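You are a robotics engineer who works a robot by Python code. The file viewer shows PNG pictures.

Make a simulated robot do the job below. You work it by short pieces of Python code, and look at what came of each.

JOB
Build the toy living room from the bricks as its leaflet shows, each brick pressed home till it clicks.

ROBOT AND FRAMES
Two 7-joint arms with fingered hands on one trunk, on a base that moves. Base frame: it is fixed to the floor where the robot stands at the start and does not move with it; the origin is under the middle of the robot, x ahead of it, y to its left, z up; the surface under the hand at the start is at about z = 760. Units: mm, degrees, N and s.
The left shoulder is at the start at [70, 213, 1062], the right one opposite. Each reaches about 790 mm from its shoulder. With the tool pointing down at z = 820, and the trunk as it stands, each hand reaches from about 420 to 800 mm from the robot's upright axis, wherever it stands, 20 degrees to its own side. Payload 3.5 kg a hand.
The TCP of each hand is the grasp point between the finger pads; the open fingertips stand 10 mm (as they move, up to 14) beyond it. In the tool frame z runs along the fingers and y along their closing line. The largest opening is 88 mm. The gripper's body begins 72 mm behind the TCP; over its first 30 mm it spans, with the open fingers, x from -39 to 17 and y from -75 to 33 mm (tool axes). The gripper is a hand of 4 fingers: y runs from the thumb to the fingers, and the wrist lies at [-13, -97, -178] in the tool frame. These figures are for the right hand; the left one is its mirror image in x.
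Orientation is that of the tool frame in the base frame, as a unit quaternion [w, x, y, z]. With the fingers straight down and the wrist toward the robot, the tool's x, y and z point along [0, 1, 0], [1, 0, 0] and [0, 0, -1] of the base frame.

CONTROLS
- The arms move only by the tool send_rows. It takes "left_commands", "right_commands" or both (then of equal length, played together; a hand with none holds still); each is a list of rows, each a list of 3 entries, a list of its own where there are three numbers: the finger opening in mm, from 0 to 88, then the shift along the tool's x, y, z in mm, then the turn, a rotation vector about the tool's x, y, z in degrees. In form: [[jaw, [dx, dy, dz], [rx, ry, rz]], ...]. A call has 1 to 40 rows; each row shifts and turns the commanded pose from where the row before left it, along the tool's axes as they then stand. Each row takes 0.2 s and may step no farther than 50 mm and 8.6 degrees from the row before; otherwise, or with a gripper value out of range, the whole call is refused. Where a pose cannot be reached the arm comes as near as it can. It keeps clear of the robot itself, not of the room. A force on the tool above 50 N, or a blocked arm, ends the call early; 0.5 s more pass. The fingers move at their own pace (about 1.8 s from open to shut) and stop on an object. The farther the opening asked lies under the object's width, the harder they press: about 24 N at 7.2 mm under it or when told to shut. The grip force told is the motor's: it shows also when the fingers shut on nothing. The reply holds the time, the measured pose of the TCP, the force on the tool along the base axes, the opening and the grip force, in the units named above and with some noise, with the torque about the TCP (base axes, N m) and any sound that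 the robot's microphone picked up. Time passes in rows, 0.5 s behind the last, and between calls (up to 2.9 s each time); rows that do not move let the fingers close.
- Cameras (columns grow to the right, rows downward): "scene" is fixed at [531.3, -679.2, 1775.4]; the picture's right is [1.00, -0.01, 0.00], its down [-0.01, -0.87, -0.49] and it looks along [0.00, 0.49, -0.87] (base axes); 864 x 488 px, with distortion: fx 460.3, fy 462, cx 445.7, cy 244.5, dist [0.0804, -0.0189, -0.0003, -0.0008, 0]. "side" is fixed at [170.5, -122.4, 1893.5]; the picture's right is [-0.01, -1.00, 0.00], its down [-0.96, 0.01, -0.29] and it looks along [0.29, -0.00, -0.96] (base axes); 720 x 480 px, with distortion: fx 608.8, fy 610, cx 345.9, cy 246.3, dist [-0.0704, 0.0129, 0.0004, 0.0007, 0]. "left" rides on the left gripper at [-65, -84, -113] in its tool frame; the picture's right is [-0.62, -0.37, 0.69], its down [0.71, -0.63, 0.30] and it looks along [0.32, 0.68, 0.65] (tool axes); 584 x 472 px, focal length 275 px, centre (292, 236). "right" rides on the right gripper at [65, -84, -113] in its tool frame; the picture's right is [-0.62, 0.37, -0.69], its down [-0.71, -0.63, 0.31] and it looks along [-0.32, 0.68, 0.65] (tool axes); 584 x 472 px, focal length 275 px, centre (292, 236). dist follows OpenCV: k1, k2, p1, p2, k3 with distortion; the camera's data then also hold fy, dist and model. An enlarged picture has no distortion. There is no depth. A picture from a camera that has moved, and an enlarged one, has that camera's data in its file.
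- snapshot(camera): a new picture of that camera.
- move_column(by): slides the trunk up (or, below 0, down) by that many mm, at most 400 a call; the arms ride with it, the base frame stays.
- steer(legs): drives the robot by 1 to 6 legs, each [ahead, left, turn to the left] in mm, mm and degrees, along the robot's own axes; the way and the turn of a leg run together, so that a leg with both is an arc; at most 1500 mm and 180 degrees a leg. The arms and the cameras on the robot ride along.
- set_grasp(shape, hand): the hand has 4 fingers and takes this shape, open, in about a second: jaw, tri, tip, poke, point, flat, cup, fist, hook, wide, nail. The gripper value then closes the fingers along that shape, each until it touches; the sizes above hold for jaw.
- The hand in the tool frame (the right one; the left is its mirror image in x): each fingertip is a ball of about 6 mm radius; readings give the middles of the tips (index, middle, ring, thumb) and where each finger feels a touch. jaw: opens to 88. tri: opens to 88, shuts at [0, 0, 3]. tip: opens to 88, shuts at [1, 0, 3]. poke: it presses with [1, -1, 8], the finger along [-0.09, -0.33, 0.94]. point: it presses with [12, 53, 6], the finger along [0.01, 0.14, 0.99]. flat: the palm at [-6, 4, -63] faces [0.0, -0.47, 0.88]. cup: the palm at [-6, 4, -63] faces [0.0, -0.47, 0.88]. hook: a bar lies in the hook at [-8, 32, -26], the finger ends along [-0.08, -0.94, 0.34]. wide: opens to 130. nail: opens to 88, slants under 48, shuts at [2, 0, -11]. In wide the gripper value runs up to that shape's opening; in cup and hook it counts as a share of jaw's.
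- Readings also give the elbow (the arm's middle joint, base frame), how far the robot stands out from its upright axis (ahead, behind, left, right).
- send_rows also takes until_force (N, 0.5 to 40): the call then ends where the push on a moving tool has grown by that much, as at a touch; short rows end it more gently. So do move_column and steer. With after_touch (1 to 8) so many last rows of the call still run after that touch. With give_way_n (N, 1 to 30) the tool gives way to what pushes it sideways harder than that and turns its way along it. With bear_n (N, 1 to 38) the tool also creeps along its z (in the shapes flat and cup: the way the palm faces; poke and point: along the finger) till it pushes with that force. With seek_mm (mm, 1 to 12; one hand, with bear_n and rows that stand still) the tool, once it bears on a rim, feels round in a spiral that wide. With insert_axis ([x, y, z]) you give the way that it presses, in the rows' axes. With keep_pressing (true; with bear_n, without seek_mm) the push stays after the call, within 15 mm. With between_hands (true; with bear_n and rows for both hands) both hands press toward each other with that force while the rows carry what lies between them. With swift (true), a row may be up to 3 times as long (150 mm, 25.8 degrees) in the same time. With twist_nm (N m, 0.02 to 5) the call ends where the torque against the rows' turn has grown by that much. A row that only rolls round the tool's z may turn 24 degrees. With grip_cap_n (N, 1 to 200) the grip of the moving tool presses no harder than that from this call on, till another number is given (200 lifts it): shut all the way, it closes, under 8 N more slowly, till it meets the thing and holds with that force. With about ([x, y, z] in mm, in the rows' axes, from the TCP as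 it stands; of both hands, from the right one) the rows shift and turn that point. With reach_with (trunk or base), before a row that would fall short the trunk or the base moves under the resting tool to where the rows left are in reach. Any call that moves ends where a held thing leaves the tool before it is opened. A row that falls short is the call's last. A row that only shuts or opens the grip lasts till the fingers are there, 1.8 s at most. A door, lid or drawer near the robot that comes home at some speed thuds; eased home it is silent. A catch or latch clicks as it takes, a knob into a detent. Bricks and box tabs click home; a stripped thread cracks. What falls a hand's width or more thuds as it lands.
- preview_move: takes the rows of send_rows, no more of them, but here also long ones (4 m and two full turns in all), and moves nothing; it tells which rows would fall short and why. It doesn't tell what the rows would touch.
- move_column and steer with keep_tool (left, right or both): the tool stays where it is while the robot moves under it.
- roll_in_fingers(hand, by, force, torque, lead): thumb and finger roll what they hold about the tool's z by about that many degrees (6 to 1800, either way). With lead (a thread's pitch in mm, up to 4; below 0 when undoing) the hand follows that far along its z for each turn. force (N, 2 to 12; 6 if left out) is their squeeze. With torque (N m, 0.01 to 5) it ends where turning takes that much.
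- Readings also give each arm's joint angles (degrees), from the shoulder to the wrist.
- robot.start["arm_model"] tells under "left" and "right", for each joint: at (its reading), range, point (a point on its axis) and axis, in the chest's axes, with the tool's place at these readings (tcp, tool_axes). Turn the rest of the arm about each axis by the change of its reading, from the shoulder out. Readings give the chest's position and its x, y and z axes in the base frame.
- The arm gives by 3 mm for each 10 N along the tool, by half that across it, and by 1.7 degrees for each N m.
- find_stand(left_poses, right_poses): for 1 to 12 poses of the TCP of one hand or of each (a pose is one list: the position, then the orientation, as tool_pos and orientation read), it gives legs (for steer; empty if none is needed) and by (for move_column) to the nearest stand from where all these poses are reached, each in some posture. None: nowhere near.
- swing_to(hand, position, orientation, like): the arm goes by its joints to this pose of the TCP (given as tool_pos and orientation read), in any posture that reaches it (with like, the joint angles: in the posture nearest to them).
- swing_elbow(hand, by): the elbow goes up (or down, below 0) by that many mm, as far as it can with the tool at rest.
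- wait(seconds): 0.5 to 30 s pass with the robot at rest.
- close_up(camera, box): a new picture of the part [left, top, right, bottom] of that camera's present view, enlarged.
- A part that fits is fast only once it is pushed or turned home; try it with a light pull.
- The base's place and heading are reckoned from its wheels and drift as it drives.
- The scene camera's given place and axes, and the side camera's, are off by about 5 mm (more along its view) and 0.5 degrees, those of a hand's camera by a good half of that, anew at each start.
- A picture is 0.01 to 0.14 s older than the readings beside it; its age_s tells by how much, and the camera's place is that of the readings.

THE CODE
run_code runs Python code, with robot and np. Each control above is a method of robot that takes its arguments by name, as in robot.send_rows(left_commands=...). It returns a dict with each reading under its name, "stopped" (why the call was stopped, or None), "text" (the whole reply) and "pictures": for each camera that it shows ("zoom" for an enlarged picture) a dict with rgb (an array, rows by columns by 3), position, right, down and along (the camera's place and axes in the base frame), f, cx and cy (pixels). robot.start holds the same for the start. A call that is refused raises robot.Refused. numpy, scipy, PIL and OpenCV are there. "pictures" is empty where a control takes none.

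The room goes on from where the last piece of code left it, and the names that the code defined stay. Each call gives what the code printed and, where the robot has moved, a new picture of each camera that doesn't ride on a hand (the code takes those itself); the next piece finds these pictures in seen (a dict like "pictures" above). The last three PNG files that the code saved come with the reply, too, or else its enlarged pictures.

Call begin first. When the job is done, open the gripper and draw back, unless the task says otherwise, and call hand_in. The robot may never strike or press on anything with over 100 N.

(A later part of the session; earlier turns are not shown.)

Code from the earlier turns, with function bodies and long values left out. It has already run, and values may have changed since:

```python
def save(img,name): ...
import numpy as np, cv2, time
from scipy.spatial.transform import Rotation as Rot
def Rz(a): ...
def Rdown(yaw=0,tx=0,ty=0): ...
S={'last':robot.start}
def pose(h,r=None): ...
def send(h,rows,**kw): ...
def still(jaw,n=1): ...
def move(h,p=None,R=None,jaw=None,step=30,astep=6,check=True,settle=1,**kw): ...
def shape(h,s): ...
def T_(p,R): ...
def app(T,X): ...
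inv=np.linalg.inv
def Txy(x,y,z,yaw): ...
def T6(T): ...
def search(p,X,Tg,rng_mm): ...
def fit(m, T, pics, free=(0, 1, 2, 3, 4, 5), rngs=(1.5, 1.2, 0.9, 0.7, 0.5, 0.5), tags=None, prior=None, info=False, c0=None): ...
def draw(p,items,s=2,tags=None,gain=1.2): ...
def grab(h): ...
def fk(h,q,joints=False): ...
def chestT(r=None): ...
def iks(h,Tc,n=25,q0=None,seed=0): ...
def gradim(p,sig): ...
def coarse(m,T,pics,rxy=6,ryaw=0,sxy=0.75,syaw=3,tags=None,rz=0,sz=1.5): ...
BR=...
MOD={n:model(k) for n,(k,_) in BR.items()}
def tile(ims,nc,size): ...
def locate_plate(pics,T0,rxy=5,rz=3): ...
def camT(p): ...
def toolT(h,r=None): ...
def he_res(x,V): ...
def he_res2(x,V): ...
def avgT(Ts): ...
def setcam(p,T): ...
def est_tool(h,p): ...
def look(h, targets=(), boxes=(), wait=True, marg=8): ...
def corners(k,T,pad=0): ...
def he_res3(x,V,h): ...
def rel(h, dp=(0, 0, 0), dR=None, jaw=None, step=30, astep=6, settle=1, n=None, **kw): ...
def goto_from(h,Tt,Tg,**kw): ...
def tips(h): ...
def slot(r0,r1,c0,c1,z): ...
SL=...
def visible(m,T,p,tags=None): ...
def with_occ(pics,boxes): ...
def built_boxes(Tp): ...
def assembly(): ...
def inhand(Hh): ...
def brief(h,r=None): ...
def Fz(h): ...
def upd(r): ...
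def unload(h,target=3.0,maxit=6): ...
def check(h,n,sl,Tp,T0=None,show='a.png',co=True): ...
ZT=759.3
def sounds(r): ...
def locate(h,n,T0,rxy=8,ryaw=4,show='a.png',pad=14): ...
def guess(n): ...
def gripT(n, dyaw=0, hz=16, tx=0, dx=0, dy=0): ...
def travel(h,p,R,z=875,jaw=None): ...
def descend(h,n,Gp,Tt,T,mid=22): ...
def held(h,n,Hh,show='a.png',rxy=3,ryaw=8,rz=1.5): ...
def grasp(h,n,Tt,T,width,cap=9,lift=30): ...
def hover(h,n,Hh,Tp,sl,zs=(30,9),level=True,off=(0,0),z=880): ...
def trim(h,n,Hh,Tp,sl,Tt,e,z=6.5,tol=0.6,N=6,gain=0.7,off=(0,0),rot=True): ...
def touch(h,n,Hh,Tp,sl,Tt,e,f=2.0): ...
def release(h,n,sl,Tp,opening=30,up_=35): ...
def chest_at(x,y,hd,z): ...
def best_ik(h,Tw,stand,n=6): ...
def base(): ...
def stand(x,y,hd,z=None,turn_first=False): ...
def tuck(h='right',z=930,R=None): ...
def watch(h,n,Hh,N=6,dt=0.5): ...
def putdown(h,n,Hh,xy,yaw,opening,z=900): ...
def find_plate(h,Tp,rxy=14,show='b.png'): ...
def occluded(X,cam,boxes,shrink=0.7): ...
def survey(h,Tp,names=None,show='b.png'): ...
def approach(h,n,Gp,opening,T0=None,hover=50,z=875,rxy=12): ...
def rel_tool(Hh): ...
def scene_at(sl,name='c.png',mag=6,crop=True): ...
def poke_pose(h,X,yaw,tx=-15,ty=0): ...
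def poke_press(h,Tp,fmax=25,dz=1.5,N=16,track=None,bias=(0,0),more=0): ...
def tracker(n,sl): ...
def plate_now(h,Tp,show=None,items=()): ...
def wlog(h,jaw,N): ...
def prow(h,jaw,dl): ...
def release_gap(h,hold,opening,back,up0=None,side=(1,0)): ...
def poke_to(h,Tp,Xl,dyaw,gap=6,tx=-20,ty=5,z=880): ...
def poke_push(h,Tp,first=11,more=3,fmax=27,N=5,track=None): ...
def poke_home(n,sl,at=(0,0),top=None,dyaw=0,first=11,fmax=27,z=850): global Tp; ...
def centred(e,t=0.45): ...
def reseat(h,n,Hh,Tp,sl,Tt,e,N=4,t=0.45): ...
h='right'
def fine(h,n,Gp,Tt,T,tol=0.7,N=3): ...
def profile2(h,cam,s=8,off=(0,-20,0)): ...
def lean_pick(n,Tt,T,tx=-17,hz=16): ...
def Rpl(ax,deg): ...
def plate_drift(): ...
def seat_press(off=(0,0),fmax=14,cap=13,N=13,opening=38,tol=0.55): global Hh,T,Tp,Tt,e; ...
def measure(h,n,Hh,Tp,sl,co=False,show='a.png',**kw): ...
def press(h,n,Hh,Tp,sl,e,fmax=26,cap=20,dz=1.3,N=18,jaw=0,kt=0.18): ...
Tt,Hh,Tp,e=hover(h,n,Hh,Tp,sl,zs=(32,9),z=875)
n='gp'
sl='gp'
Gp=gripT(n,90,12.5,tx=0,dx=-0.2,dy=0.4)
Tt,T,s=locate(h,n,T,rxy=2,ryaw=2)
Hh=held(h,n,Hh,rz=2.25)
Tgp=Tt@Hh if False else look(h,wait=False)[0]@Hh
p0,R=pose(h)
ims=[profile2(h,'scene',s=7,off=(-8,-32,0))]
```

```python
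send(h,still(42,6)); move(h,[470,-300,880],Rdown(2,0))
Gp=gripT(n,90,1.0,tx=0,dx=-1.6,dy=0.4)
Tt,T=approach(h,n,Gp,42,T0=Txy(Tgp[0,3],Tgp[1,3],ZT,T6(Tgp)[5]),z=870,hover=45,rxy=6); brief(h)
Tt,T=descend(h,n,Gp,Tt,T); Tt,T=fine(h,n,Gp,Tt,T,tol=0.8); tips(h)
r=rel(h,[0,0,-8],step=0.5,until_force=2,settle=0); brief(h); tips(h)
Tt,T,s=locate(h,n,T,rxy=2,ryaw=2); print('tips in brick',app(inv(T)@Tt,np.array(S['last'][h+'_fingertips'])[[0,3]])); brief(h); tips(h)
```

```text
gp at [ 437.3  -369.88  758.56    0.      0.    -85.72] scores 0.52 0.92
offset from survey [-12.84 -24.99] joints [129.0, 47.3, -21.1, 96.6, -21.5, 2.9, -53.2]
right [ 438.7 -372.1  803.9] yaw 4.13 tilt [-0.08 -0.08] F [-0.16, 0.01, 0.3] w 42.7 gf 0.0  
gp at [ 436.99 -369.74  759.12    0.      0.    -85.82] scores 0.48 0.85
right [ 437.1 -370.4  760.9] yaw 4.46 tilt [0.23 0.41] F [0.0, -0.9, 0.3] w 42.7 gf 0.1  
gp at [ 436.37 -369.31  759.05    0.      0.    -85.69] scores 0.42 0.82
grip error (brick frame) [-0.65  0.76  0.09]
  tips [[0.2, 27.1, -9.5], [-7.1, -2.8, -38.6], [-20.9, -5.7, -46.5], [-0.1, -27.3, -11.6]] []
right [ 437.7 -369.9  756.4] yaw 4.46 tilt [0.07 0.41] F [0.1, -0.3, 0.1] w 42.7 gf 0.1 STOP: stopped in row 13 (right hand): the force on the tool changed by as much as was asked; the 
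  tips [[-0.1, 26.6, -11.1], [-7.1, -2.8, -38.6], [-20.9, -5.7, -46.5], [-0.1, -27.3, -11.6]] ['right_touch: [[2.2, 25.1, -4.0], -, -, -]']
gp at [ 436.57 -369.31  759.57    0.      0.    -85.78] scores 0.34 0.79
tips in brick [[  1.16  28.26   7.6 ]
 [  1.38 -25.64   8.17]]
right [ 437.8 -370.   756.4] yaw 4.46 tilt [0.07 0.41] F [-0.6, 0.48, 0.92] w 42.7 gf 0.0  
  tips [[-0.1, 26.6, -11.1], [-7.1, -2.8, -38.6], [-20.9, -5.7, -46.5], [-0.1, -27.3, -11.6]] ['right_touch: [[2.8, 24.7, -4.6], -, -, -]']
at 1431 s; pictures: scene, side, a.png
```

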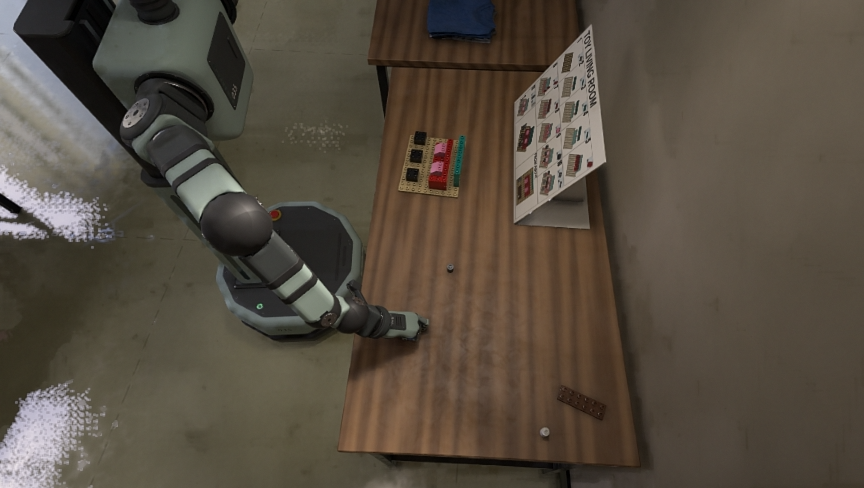

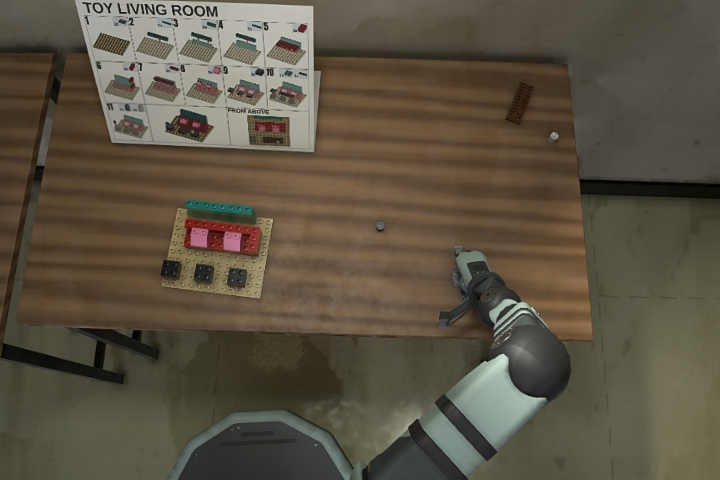

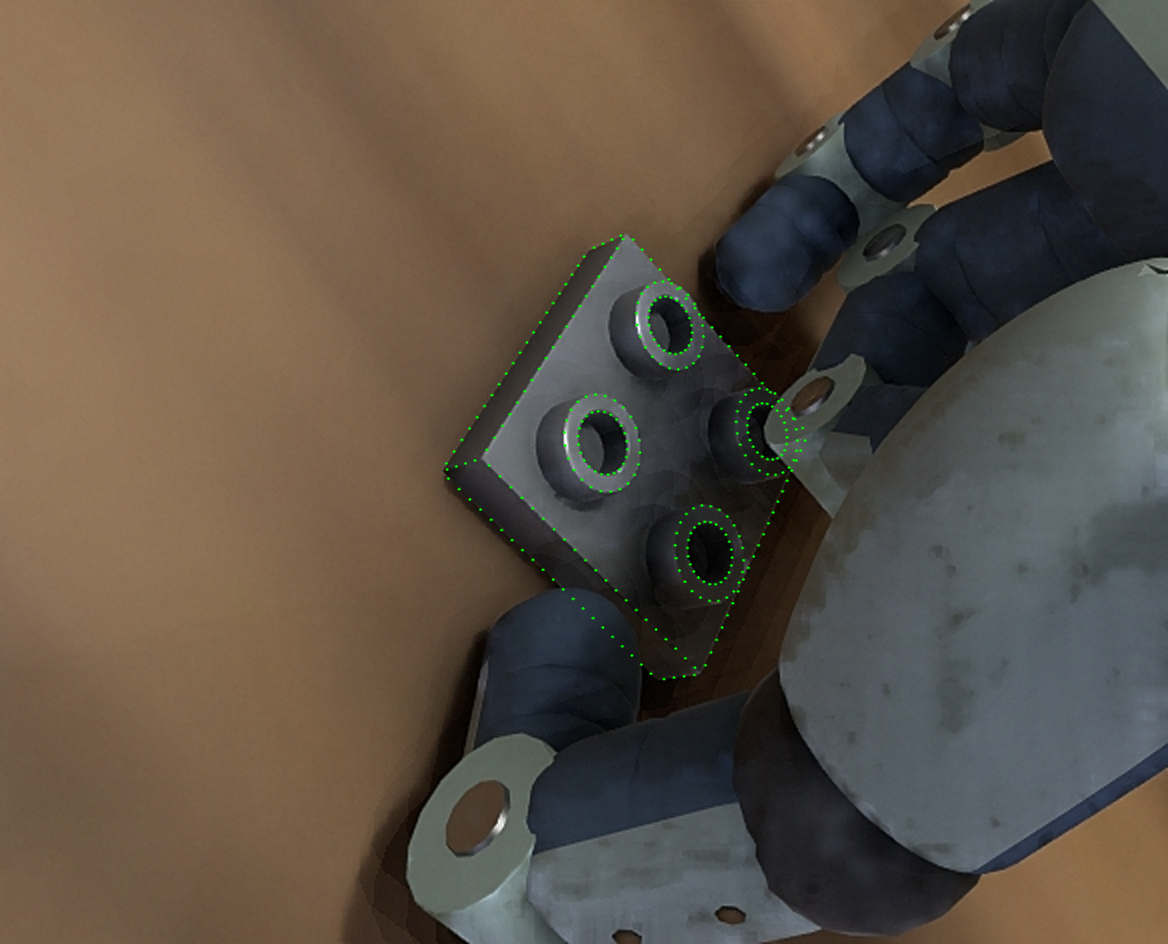

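```python
rel(h,[-1.0,0,0],settle=1)
send(h,still(42,5),bear_n=3); brief(h); tips(h)
send(h,still(0,10),grip_cap_n=5,bear_n=3); brief(h); tips(h)
Hh=held(h,n,inv(look(h,wait=False)[0])@T,show='b.png'); print('tips in brick',app(inv(Hh),np.array(S['last'][h+'_fingertips'])[[0,3]]))
rel(h,[0,0,8],step=8,settle=2); brief(h); tips(h)
Hh=held(h,n,Hh,rz=2.25); print('tips in brick',app(inv(Hh),np.array(S['last'][h+'_fingertips'])[[0,3]]))
```

```text
right [ 436.7 -370.6  756.2] yaw 4.37 tilt [-0.01  0.32] F [0.76, -0.19, 2.52] w 42.5 gf 0.0  
  tips [[0.5, 26.6, -10.4], [-7.1, -2.8, -38.6], [-20.9, -5.7, -46.5], [-0.1, -27.3, -11.6]] ['right_touch: [[2.8, 25.8, -4.3], -, -, -]']
right [ 436.7 -370.3  755.8] yaw 4.62 tilt [0.15 0.33] F [-0.73, -0.27, 3.24] w 26.2 gf 5.4  
  tips [[1.1, 18.2, -9.8], [-7.1, -2.1, -47.6], [-20.5, -5.5, -53.4], [2.5, -20.9, -10.9]] ['right_touch: [[1.8, 14.9, -7.8], -, -, [0.4, -17.6, -9.1]]']
held [ 435.63 -368.89  759.69    0.12   -0.18  -85.97] score 0.79 tool in brick [ 0.93  0.73 -3.74]
tips in brick [[ -0.26  18.96   5.98]
 [ -1.28 -20.14   7.27]]
right [ 436.6 -370.3  763.1] yaw 4.62 tilt [0.15 0.33] F [0.4, -0.23, 0.04] w 25.3 gf 4.9  
  tips [[1.1, 18.2, -9.8], [-7.1, -2.1, -47.6], [-20.5, -5.5, -53.4], [2.5, -20.9, -10.9]] ['right_touch: [[-1.2, 14.4, -5.5], -, -, [-1.2, -17.5, -5.2]]']
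held [ 436.23 -370.69  761.69   -0.92   -8.19  -86.1 ] score 0.80 tool in brick [ 0.32  0.67 -0.03]
tips in brick [[  0.47  18.72  10.1 ]
 [ -0.3  -20.41  10.79]]
at 1438 s; pictures: scene, side, b.png, a.png
```

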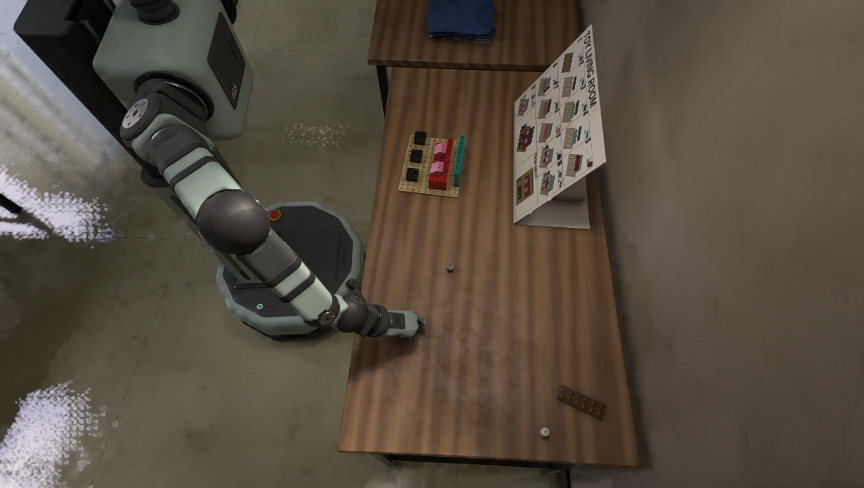

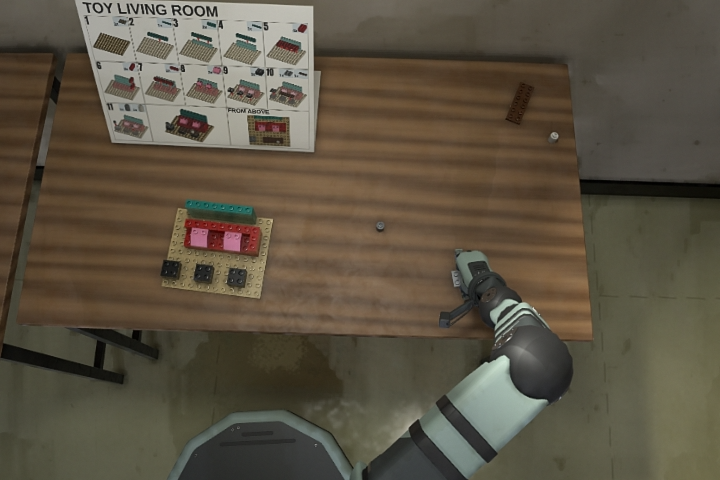

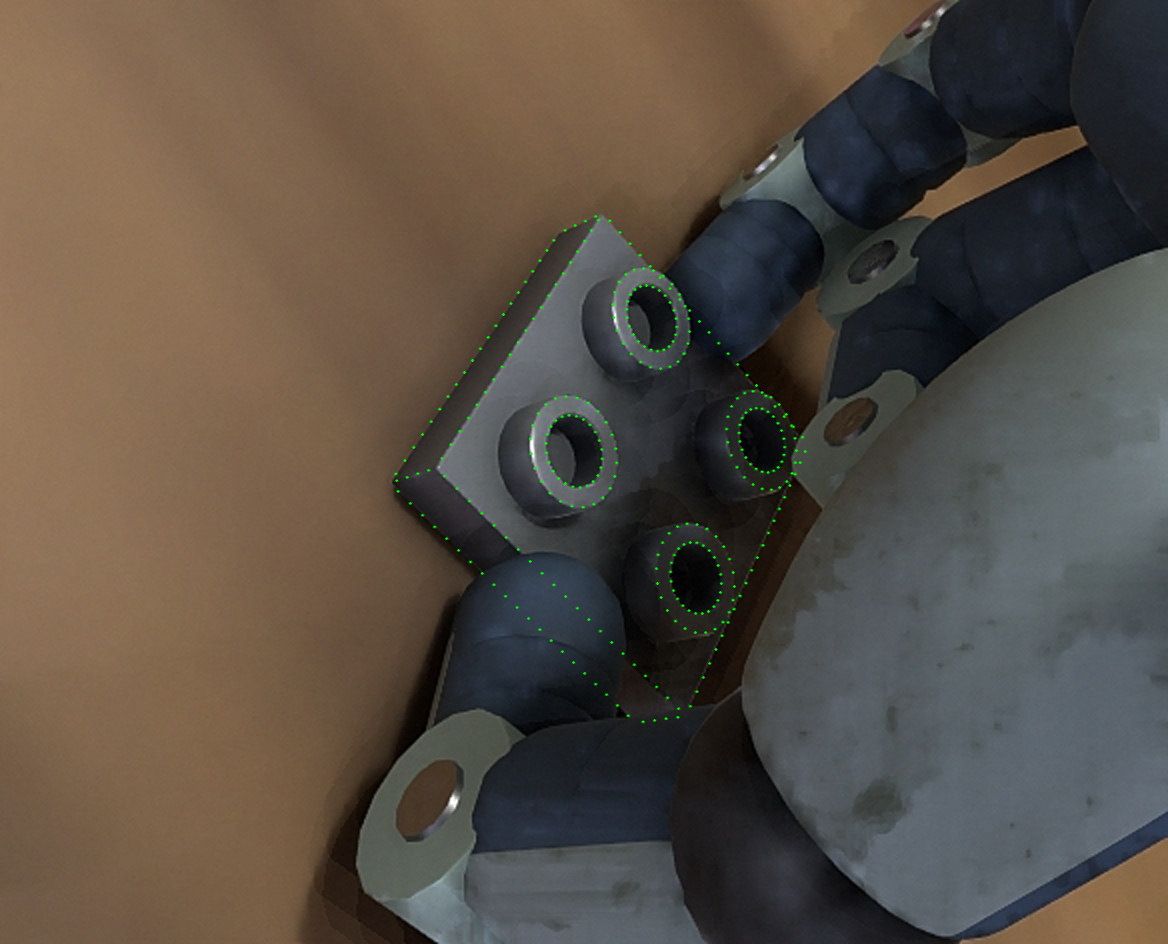

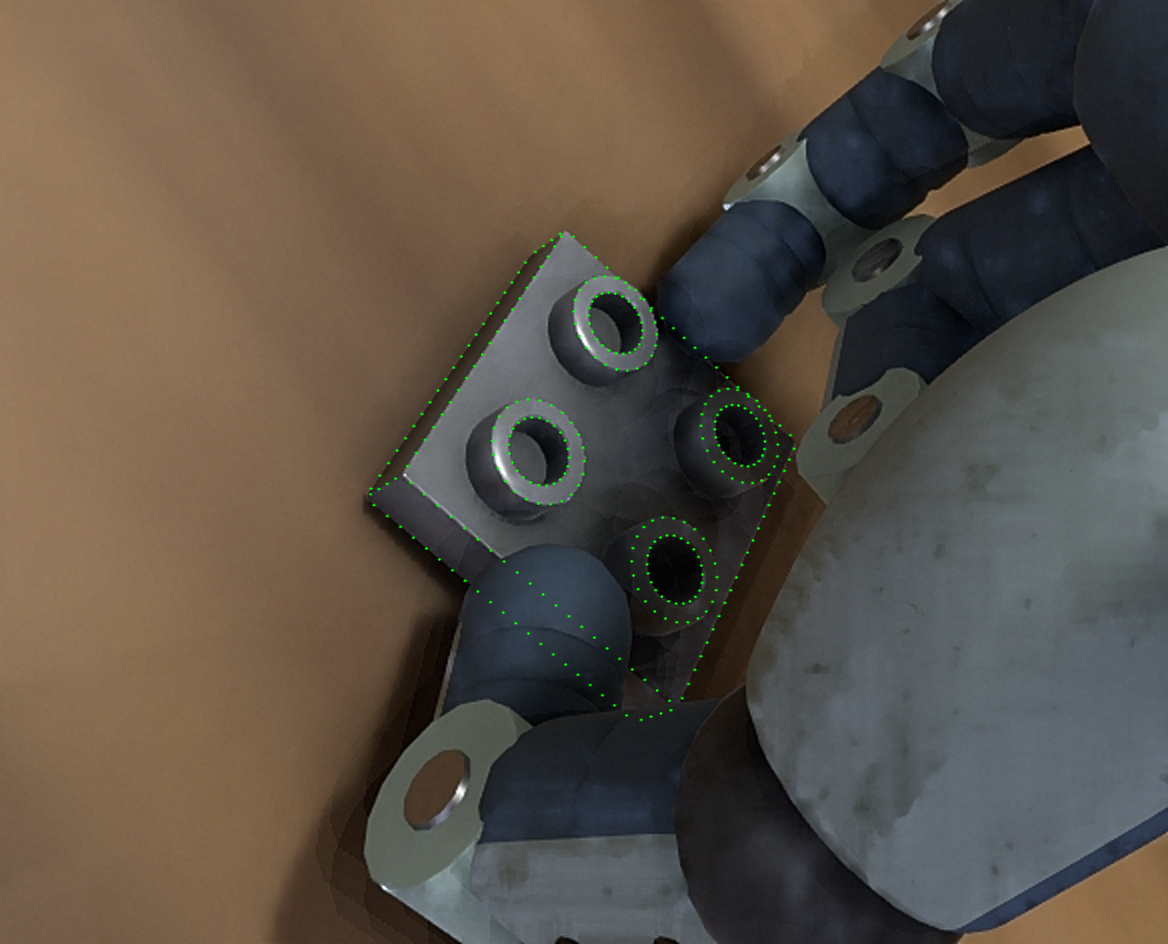

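```python
for i in range(2):
    rel(h,[0,0,3],step=1.5,settle=2); brief(h); tips(h)
    Tt,p,zs=look(h,[lambda Tt:corners(BR[n][0],Tt@Hh,10)]); best=(-1,None)
    for a in(0,-4,-8,-14,-20,-28):
        T0=Tt@Hh@T_([1.5,0,3.5],np.eye(3))@T_([0,0,0],Rot.from_euler('y',a,degrees=True).as_matrix())@T_([-1.5,0,-3.5],np.eye(3))
        T1,_=coarse(MOD[n],T0,zs,rxy=2,sxy=0.5,rz=1.5,sz=0.75); T1,s=fit(MOD[n],T1,zs,rngs=(2,1.5,1.2,0.9,0.7,0.5,0.5))
        if s>best[0]: best=(s,T1)
    T=best[1]; Hh=inv(Tt)@T; print(T6(T),best[0],'tips in brick',app(inv(Hh),np.array(S['last'][h+'_fingertips'])[[0,3]]))
    if T6(T)[4]<-14: break
save(draw(zs[0],[(MOD[n],T)],2,gain=1.5),'a.png')
```

```text
right [ 436.4 -370.2  764. ] yaw 4.62 tilt [0.15 0.33] F [-0.03, 0.12, 0.13] w 26.0 gf 5.1  
  tips [[2.0, 19.2, -9.9], [-7.1, -2.1, -47.6], [-20.5, -5.5, -53.4], [1.9, -21.2, -11.5]] ['right_touch: [[-1.9, 14.8, -4.5], -, -, [-1.9, -16.1, -5.2]]']
[ 436.41 -370.32  764.45   -2.21   -8.31  -84.78] 0.8074907455812951 tips in brick [[ -0.12  19.38  10.42]
 [ -0.23 -21.05  10.61]]
right [ 437.1 -369.2  767.7] yaw 4.62 tilt [0.15 0.33] F [-0.18, 0.16, -0.07] w 26.0 gf 5.1  
  tips [[2.0, 19.2, -9.9], [-7.1, -2.1, -47.6], [-20.5, -5.5, -53.4], [1.9, -21.2, -11.5]] ['right_touch: [[-2.8, 15.0, -5.7], -, -, [-1.6, -16.7, -6.0]]']
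[ 436.51 -370.39  767.97   -2.26   -8.37  -84.81] 0.7995391407793422 tips in brick [[ -0.08  19.45  10.36]
 [ -0.18 -20.98  10.5 ]]
at 1441 s; pictures: scene, side, a.png
```

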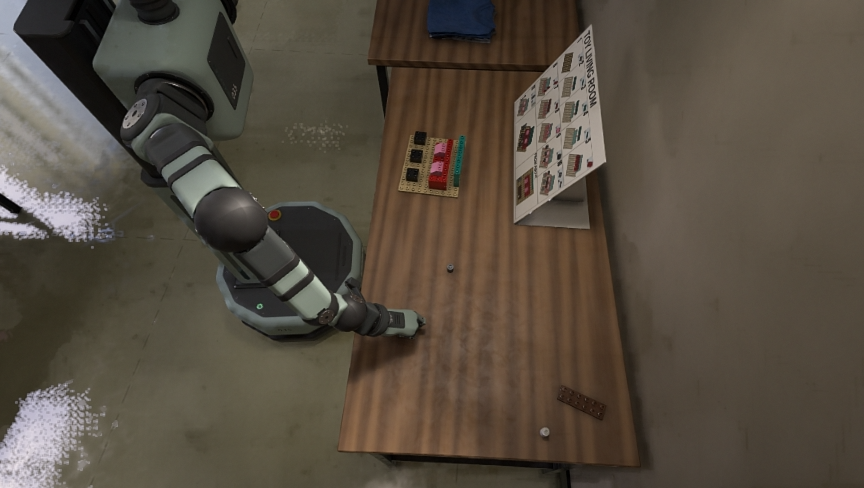

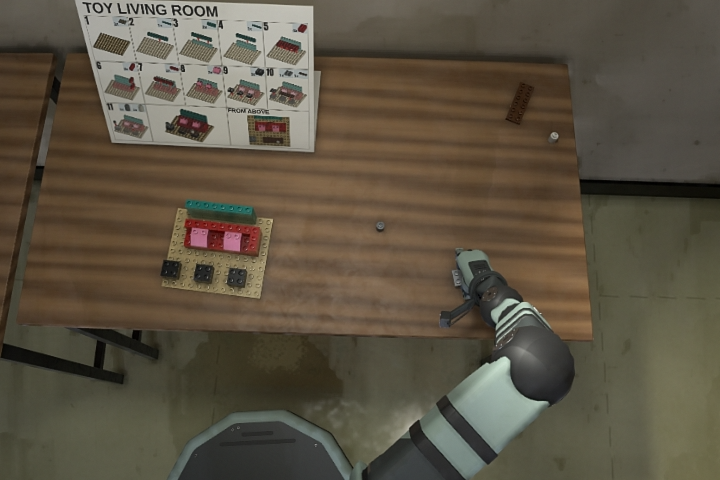

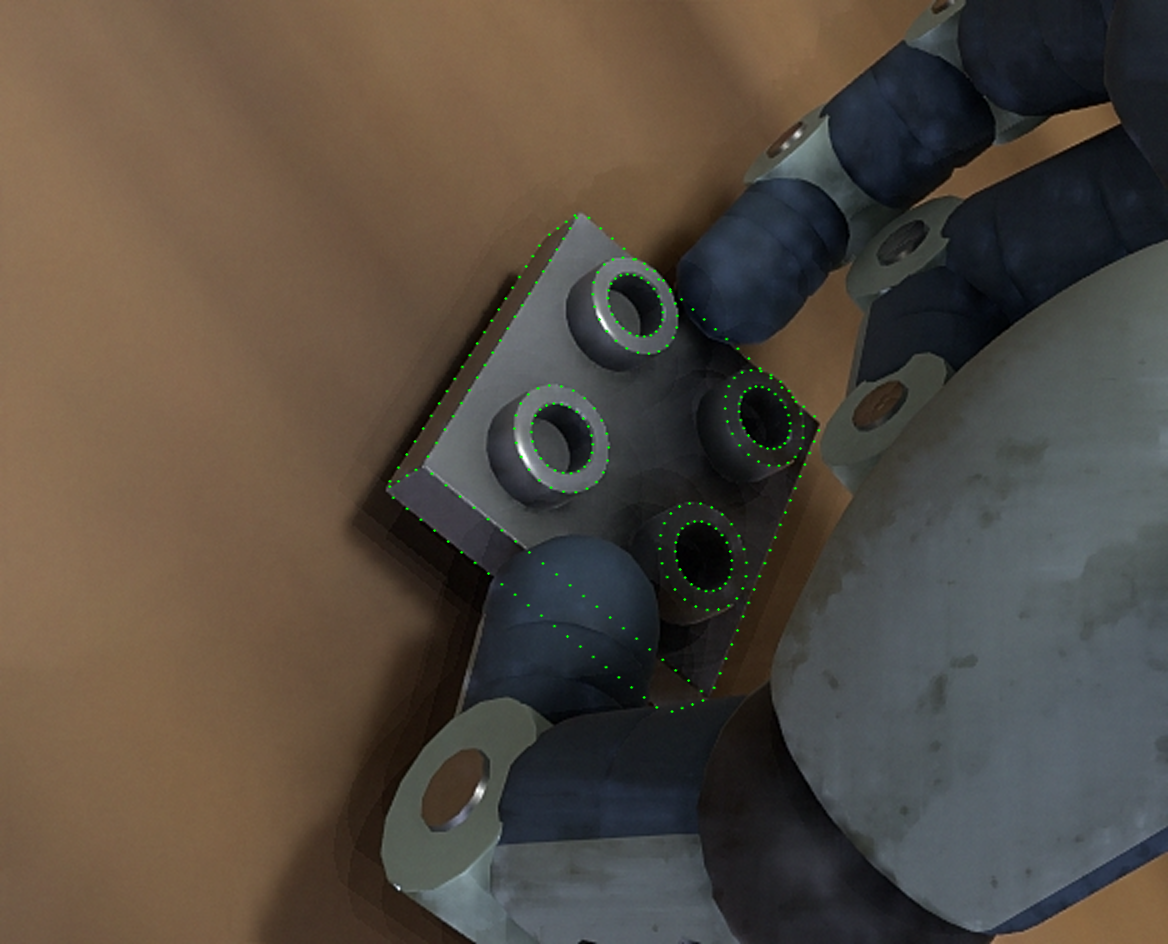

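```python
upd(robot.wait(seconds=6)); Hh=held(h,n,Hh,ryaw=2,rxy=1); print('tips in brick',app(inv(Hh),np.array(S['last'][h+'_fingertips'])[[0,3]])); tips(h)
R90=T_([0,0,0],Rz(90))
for st in [(-25,98,0,1140),(-20,228,0,1140)]:
    o=[best_ik(h,Tp@SL['gp']@A_@inv(Hh),st,n=4) for A_ in(np.eye(4),inv(R90))]; print(st,[None if k is None else (round(k[0]),k[1].round()) for k in o])
```

```text
held [ 436.35 -370.72  767.73    0.55  -10.18  -85.09] score 0.79 tool in brick [-0.08  0.77 -0.14]
tips in brick [[  0.18  19.22  10.88]
 [  0.47 -19.98  11.51]]
  tips [[1.9, 18.3, -11.1], [-7.1, -2.1, -47.6], [-20.5, -5.5, -53.4], [1.4, -20.9, -11.3]] ['right_touch: [[-1.1, 15.6, -6.4], -, -, [-1.5, -16.6, -4.8]]']
(-25, 98, 0, 1140) [(24, array([ 87.,   1.,  60.,  58.,  26., -30., -92.])), (16, array([88., -7., 65., 78., 61., 34.,  9.]))]
(-20, 228, 0, 1140) [(46, array([  89.,   23.,   61.,   73.,   30.,  -30., -103.])), (30, array([ 90.,  18.,  63., 101.,  54.,  41.,   2.]))]
at 1447 s; pictures: scene, side, a.png
```

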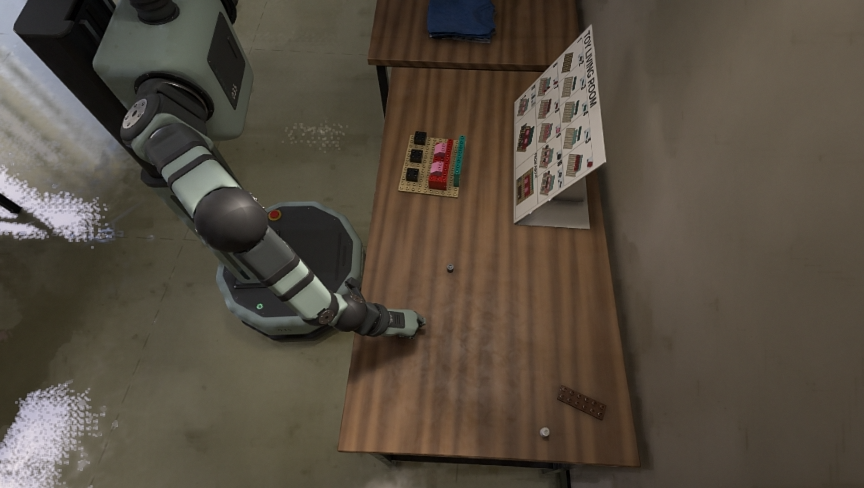

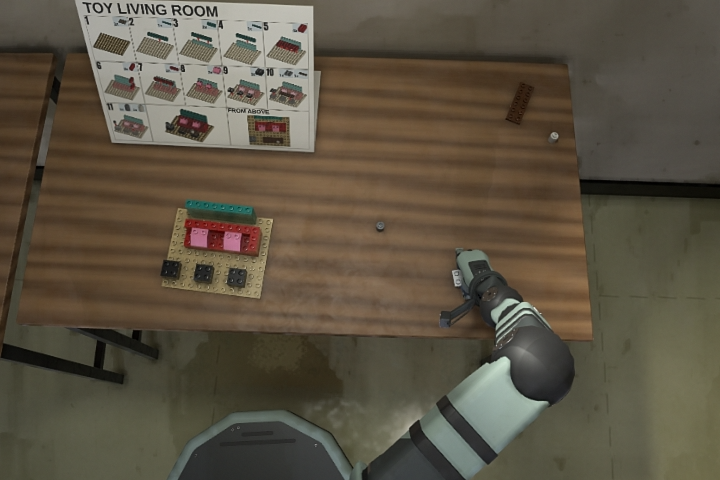

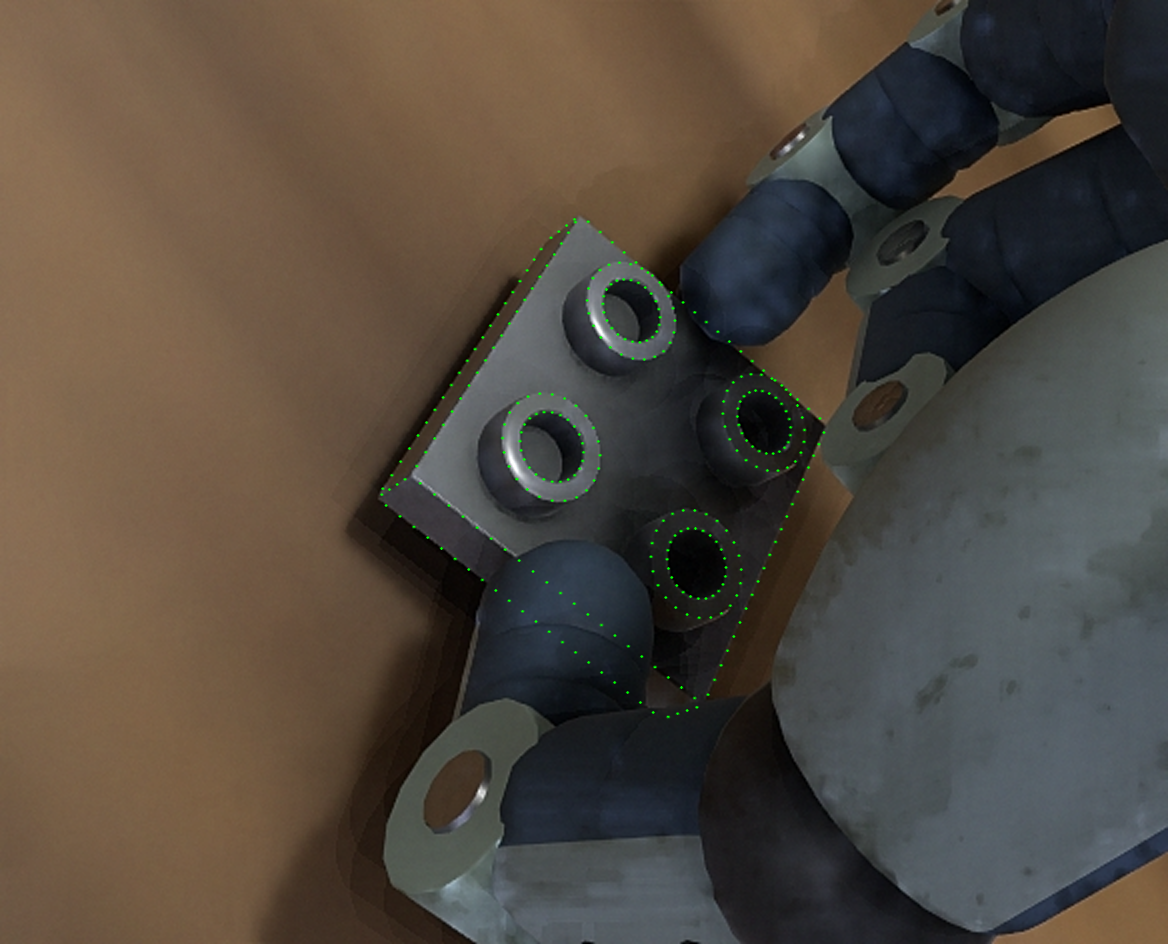

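```python
for i in range(4):
    upd(robot.wait(seconds=5)); Hh=held(h,n,Hh,ryaw=2,rxy=1); print('   ',S['last']['right_grip_width'],S['last']['right_grasp_force'],app(inv(Hh),np.array([[2,19,-10.3],[2,-21,-11.2]])).ravel())
```

```text
held [ 436.96 -370.89  767.34   -2.83  -11.49  -85.02] score 0.81 tool in brick [-0.23  0.17  0.31]
    24.6 5.1 [  0.06  18.68  11.65  -0.04 -21.32  10.72]
held [ 436.62 -370.51  767.81   -0.82  -11.66  -85.27] score 0.80 tool in brick [ 0.08  0.49 -0.24]
    26.2 4.9 [  0.31  19.37  10.46   0.38 -20.64  10.9 ]
held [ 436.55 -370.49  767.86   -0.9   -11.7   -85.32] score 0.79 tool in brick [ 0.09  0.56 -0.29]
    26.2 5.6 [  0.31  19.43  10.44   0.42 -20.58  10.81]
held [ 436.57 -370.5   767.79   -0.9   -11.73  -85.31] score 0.79 tool in brick [ 0.08  0.54 -0.27]
    26.2 5.1 [  0.31  19.41  10.46   0.41 -20.6   10.84]
at 1469 s; pictures: scene, side, a.png
```

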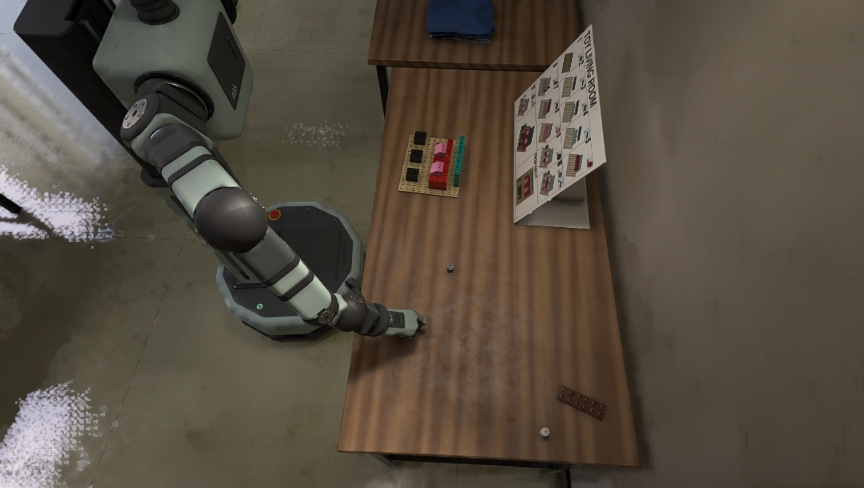

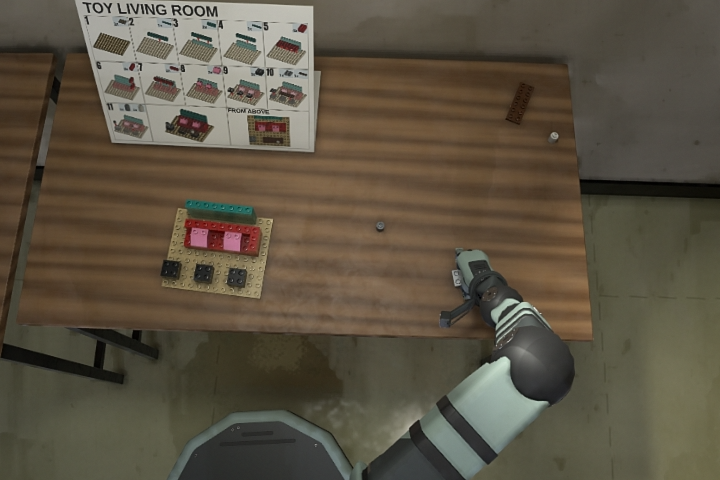

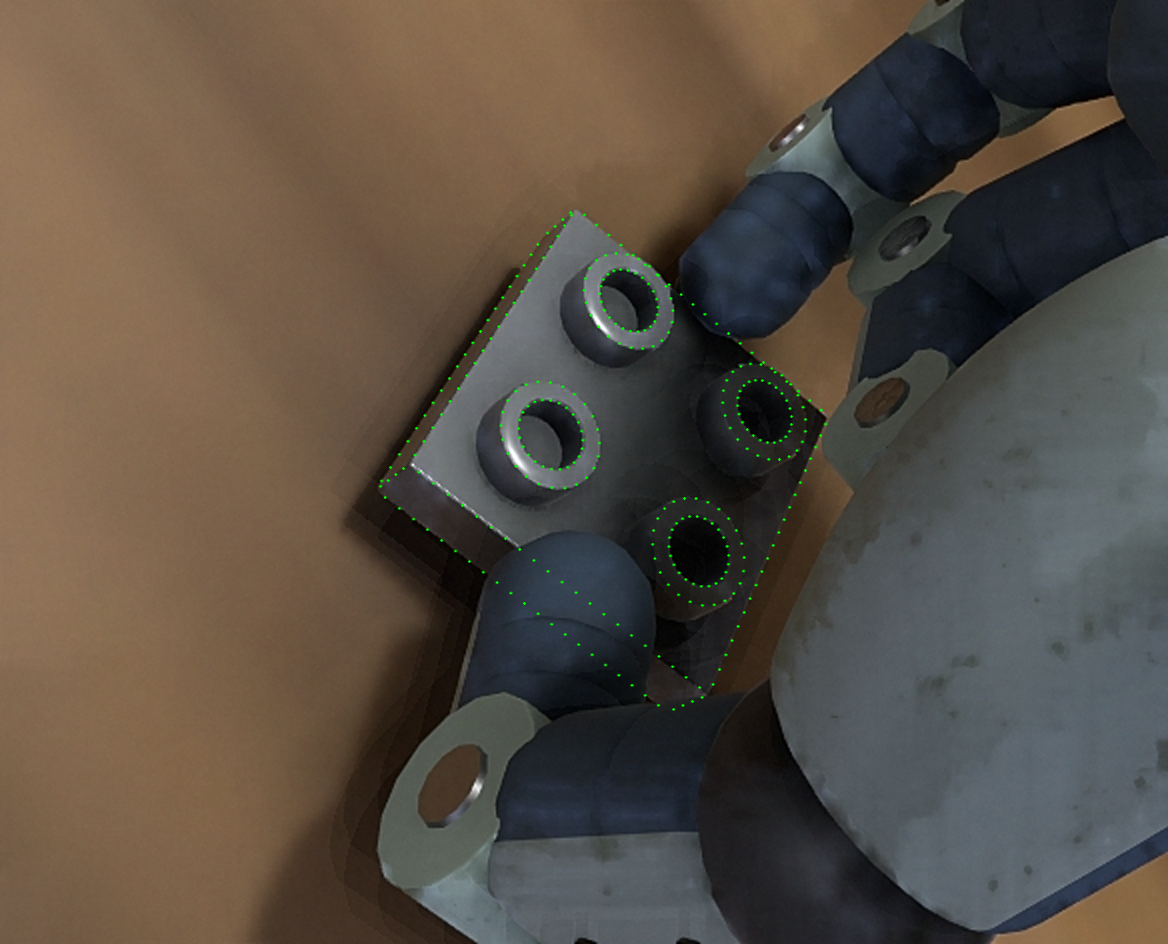

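```python
move(h,[440,-370,790],step=8); move(h,[445,-260,795],Rdown(20,0,5),step=20,astep=4); brief(h)
stand(-20,228,0,1140); brief(h); tips(h)
tg=Tp@SL[sl]@inv(Hh); print(T6(tg))
move(h,[450,-70,800],tg[:3,:3],step=20,astep=4); brief(h); tips(h)
Hh=held(h,n,Hh,ryaw=3,rxy=2)
move(h,[450,-70,835],step=10); move(h,[462,110,835],step=20); brief(h)
Tp=find_plate(h,Tp,rxy=12); Hh=held(h,n,Hh,ryaw=3,rxy=2)
```

```text
right [ 445.7 -259.   795.2] yaw 19.74 tilt [0.32 5.24] F [0.0, -0.4, 0.1] w 26.2 gf 5.4  
base [-16.4 227.6  -0.4] None
right [ 453.7 -128.5  794. ] yaw 19.58 tilt [0.36 5.08] F [0.0, 0.8, -0.5] w 26.2 gf 4.8  
  tips [[2.0, 18.2, -9.3], [-7.1, -2.1, -47.6], [-20.5, -5.5, -53.4], [1.0, -21.1, -10.8]] ['right_touch: [[-2.5, 15.6, -6.3], -, -, [-2.0, -16.5, -4.4]]']
[484.17 180.47 784.27 179.23 -12.06 169.62]
right [448.4 -70.5 800.1] yaw 79.43 tilt [-0.62 12.05] F [-0.2, 0.3, -0.1] w 25.8 gf 5.3  
  tips [[2.0, 18.2, -9.3], [-7.1, -2.1, -47.6], [-20.5, -5.5, -53.4], [1.3, -21.7, -11.2]] ['right_touch: [[-2.1, 14.7, -6.4], -, -, [-0.2, -16.5, -5.0]]']
held [448.92 -71.39 799.59   1.15  -3.01 -10.95] score 0.83 tool in brick [0.19 0.7  0.24]
right [461.8 110.1 836.1] yaw 79.43 tilt [-0.62 12.05] F [-0.3, 0.2, 0.2] w 26.1 gf 4.9  
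plate [516.21  91.74 759.93  -0.05   0.03 -10.49] moved [-0.53 -0.86 -0.07] 0.39 0.43
held [462.16 109.33 835.23  -0.56  -3.69  -9.5 ] score 0.82 tool in brick [-0.23  0.39  0.14]
at 1483 s; pictures: scene, side, b.png, a.png
```

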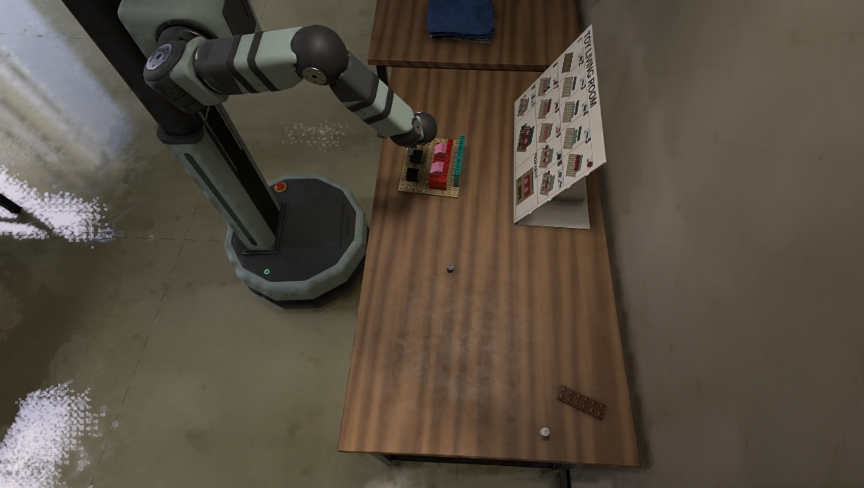

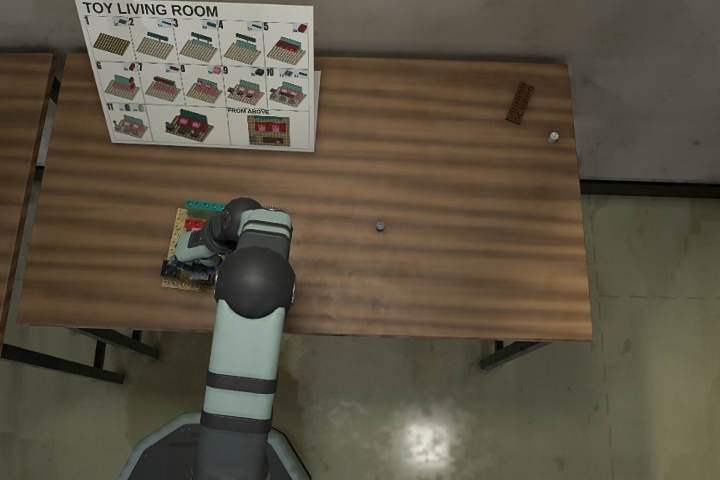

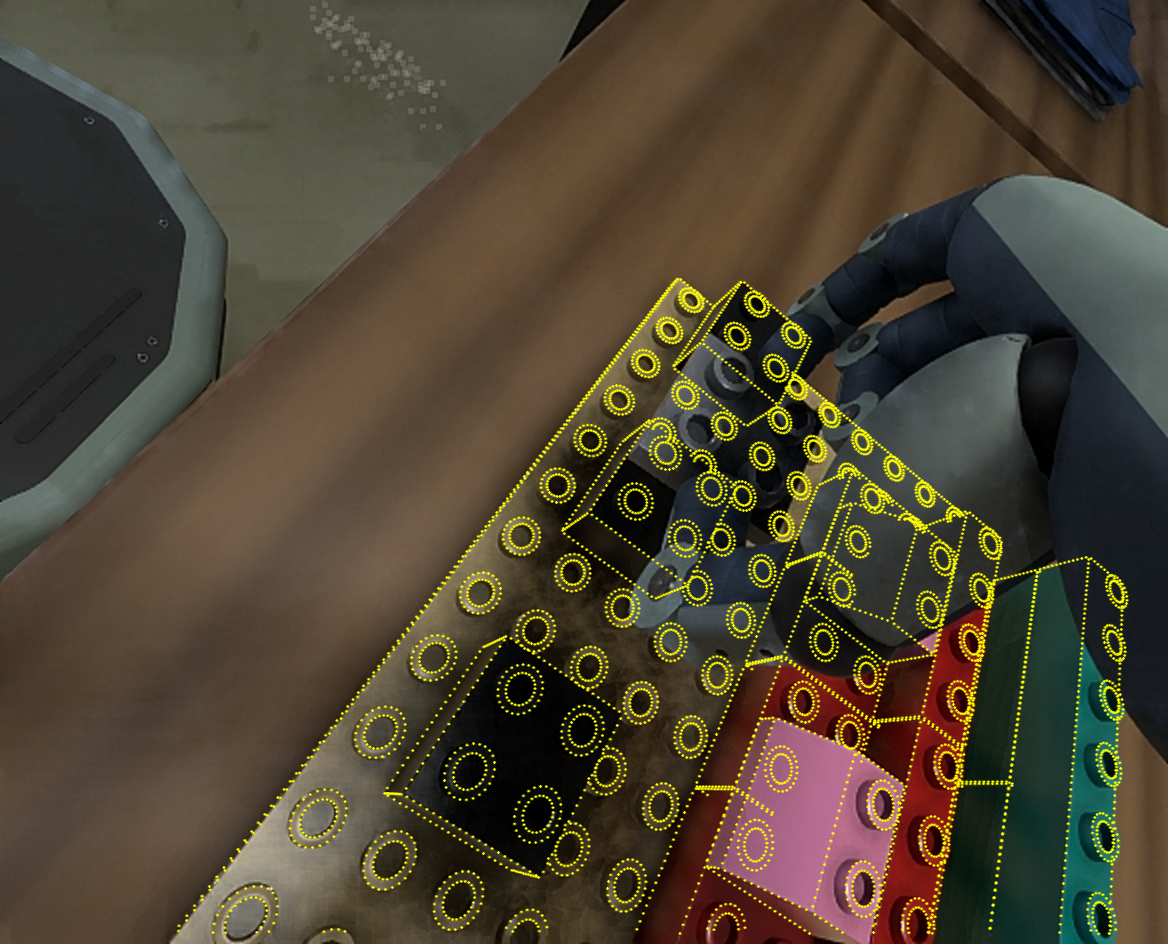

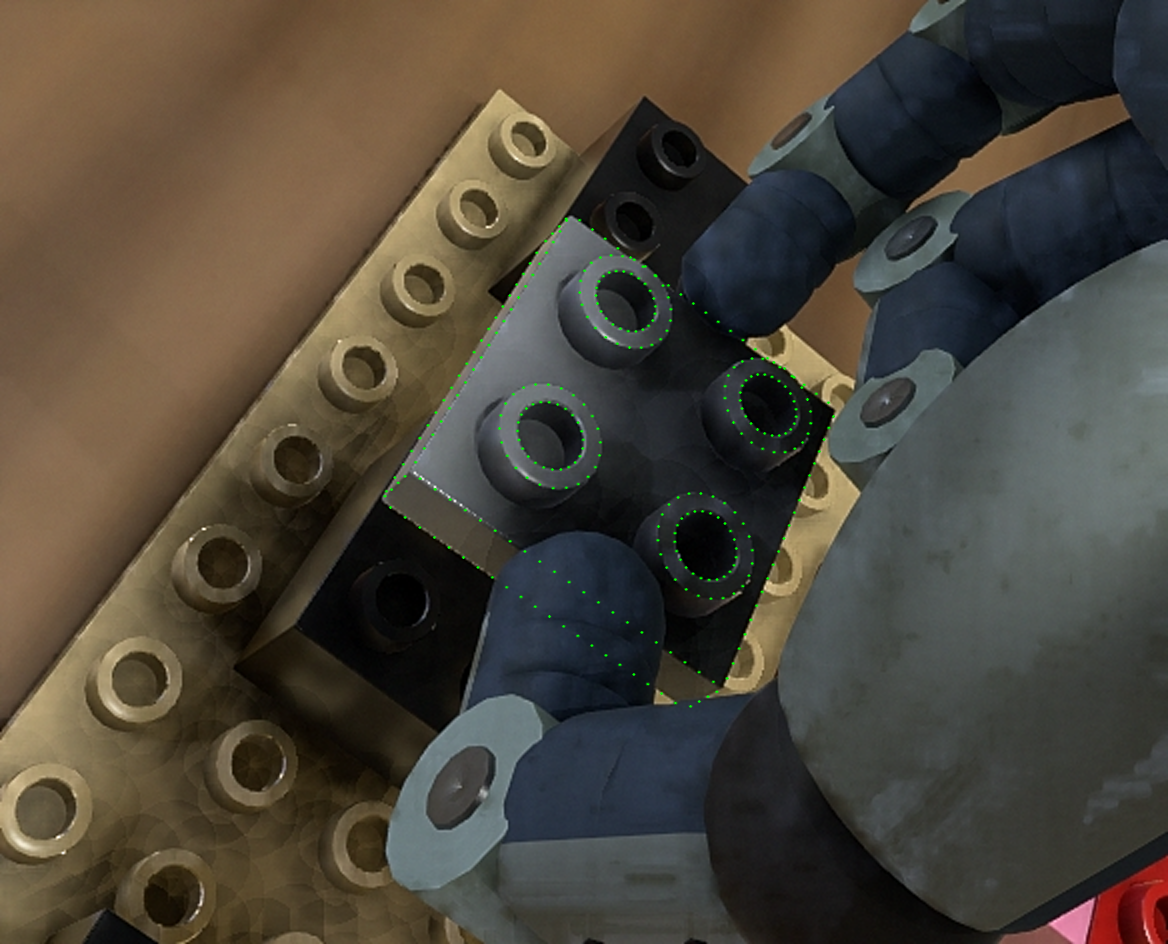

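```python
Tt,Hh,Tp,e=hover(h,n,Hh,Tp,sl,zs=(24,9),z=830); tips(h)
Tt,Hh,Tp,e=trim(h,n,Hh,Tp,sl,Tt,e,z=6.5,off=(0.1,0.2),tol=0.55,gain=0.6,N=6); brief(h); tips(h)
```

```text
brick in slot [ 0.17 -1.97 24.05  0.01 -0.16 -0.03] scores 0.83 0.57 plate [516.81  92.12 758.75 -10.49]
right [483.7 181.8 793.7] yaw 78.48 tilt [-1.18 15.83] F [0.3, 0.1, -0.3] w 26.1 gf 4.7  
brick in slot [-0.29  0.17  9.06 -0.05 -0.25 -0.07] scores 0.83 0.57 plate [517.2   92.68 759.84 -10.49]
  tips [[2.1, 19.2, -10.2], [-7.1, -2.1, -47.6], [-20.5, -5.5, -53.4], [2.4, -21.2, -12.8]] ['right_touch: [[-1.3, 15.0, -4.6], -, -, [-2.3, -16.1, -5.3]]']
brick in slot [-0.16 -0.34  6.83  2.32 -0.8  -1.77] scores 0.79 0.58 plate [516.12  91.6  759.02 -10.52]
brick in slot [ 0.87 -0.45  6.17  2.26 -0.77 -0.83] scores 0.81 0.58 plate [516.29  91.74 759.09 -10.55]
brick in slot [-0.09  0.19  6.72  2.23 -0.83 -0.83] scores 0.81 0.58 plate [516.16  91.93 759.42 -10.52]
right [482.7 181.9 792.9] yaw 79.39 tilt [-1.28 16.05] F [-0.09, 0.17, -0.15] w 25.0 gf 5.0  
  tips [[2.0, 17.4, -9.4], [-7.1, -2.1, -47.6], [-20.5, -5.5, -53.4], [1.7, -20.7, -10.6]] ['right_touch: [[-1.6, 14.5, -6.4], -, -, [-1.1, -17.0, -4.0]]']
at 1491 s; pictures: scene, side, a.png
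```

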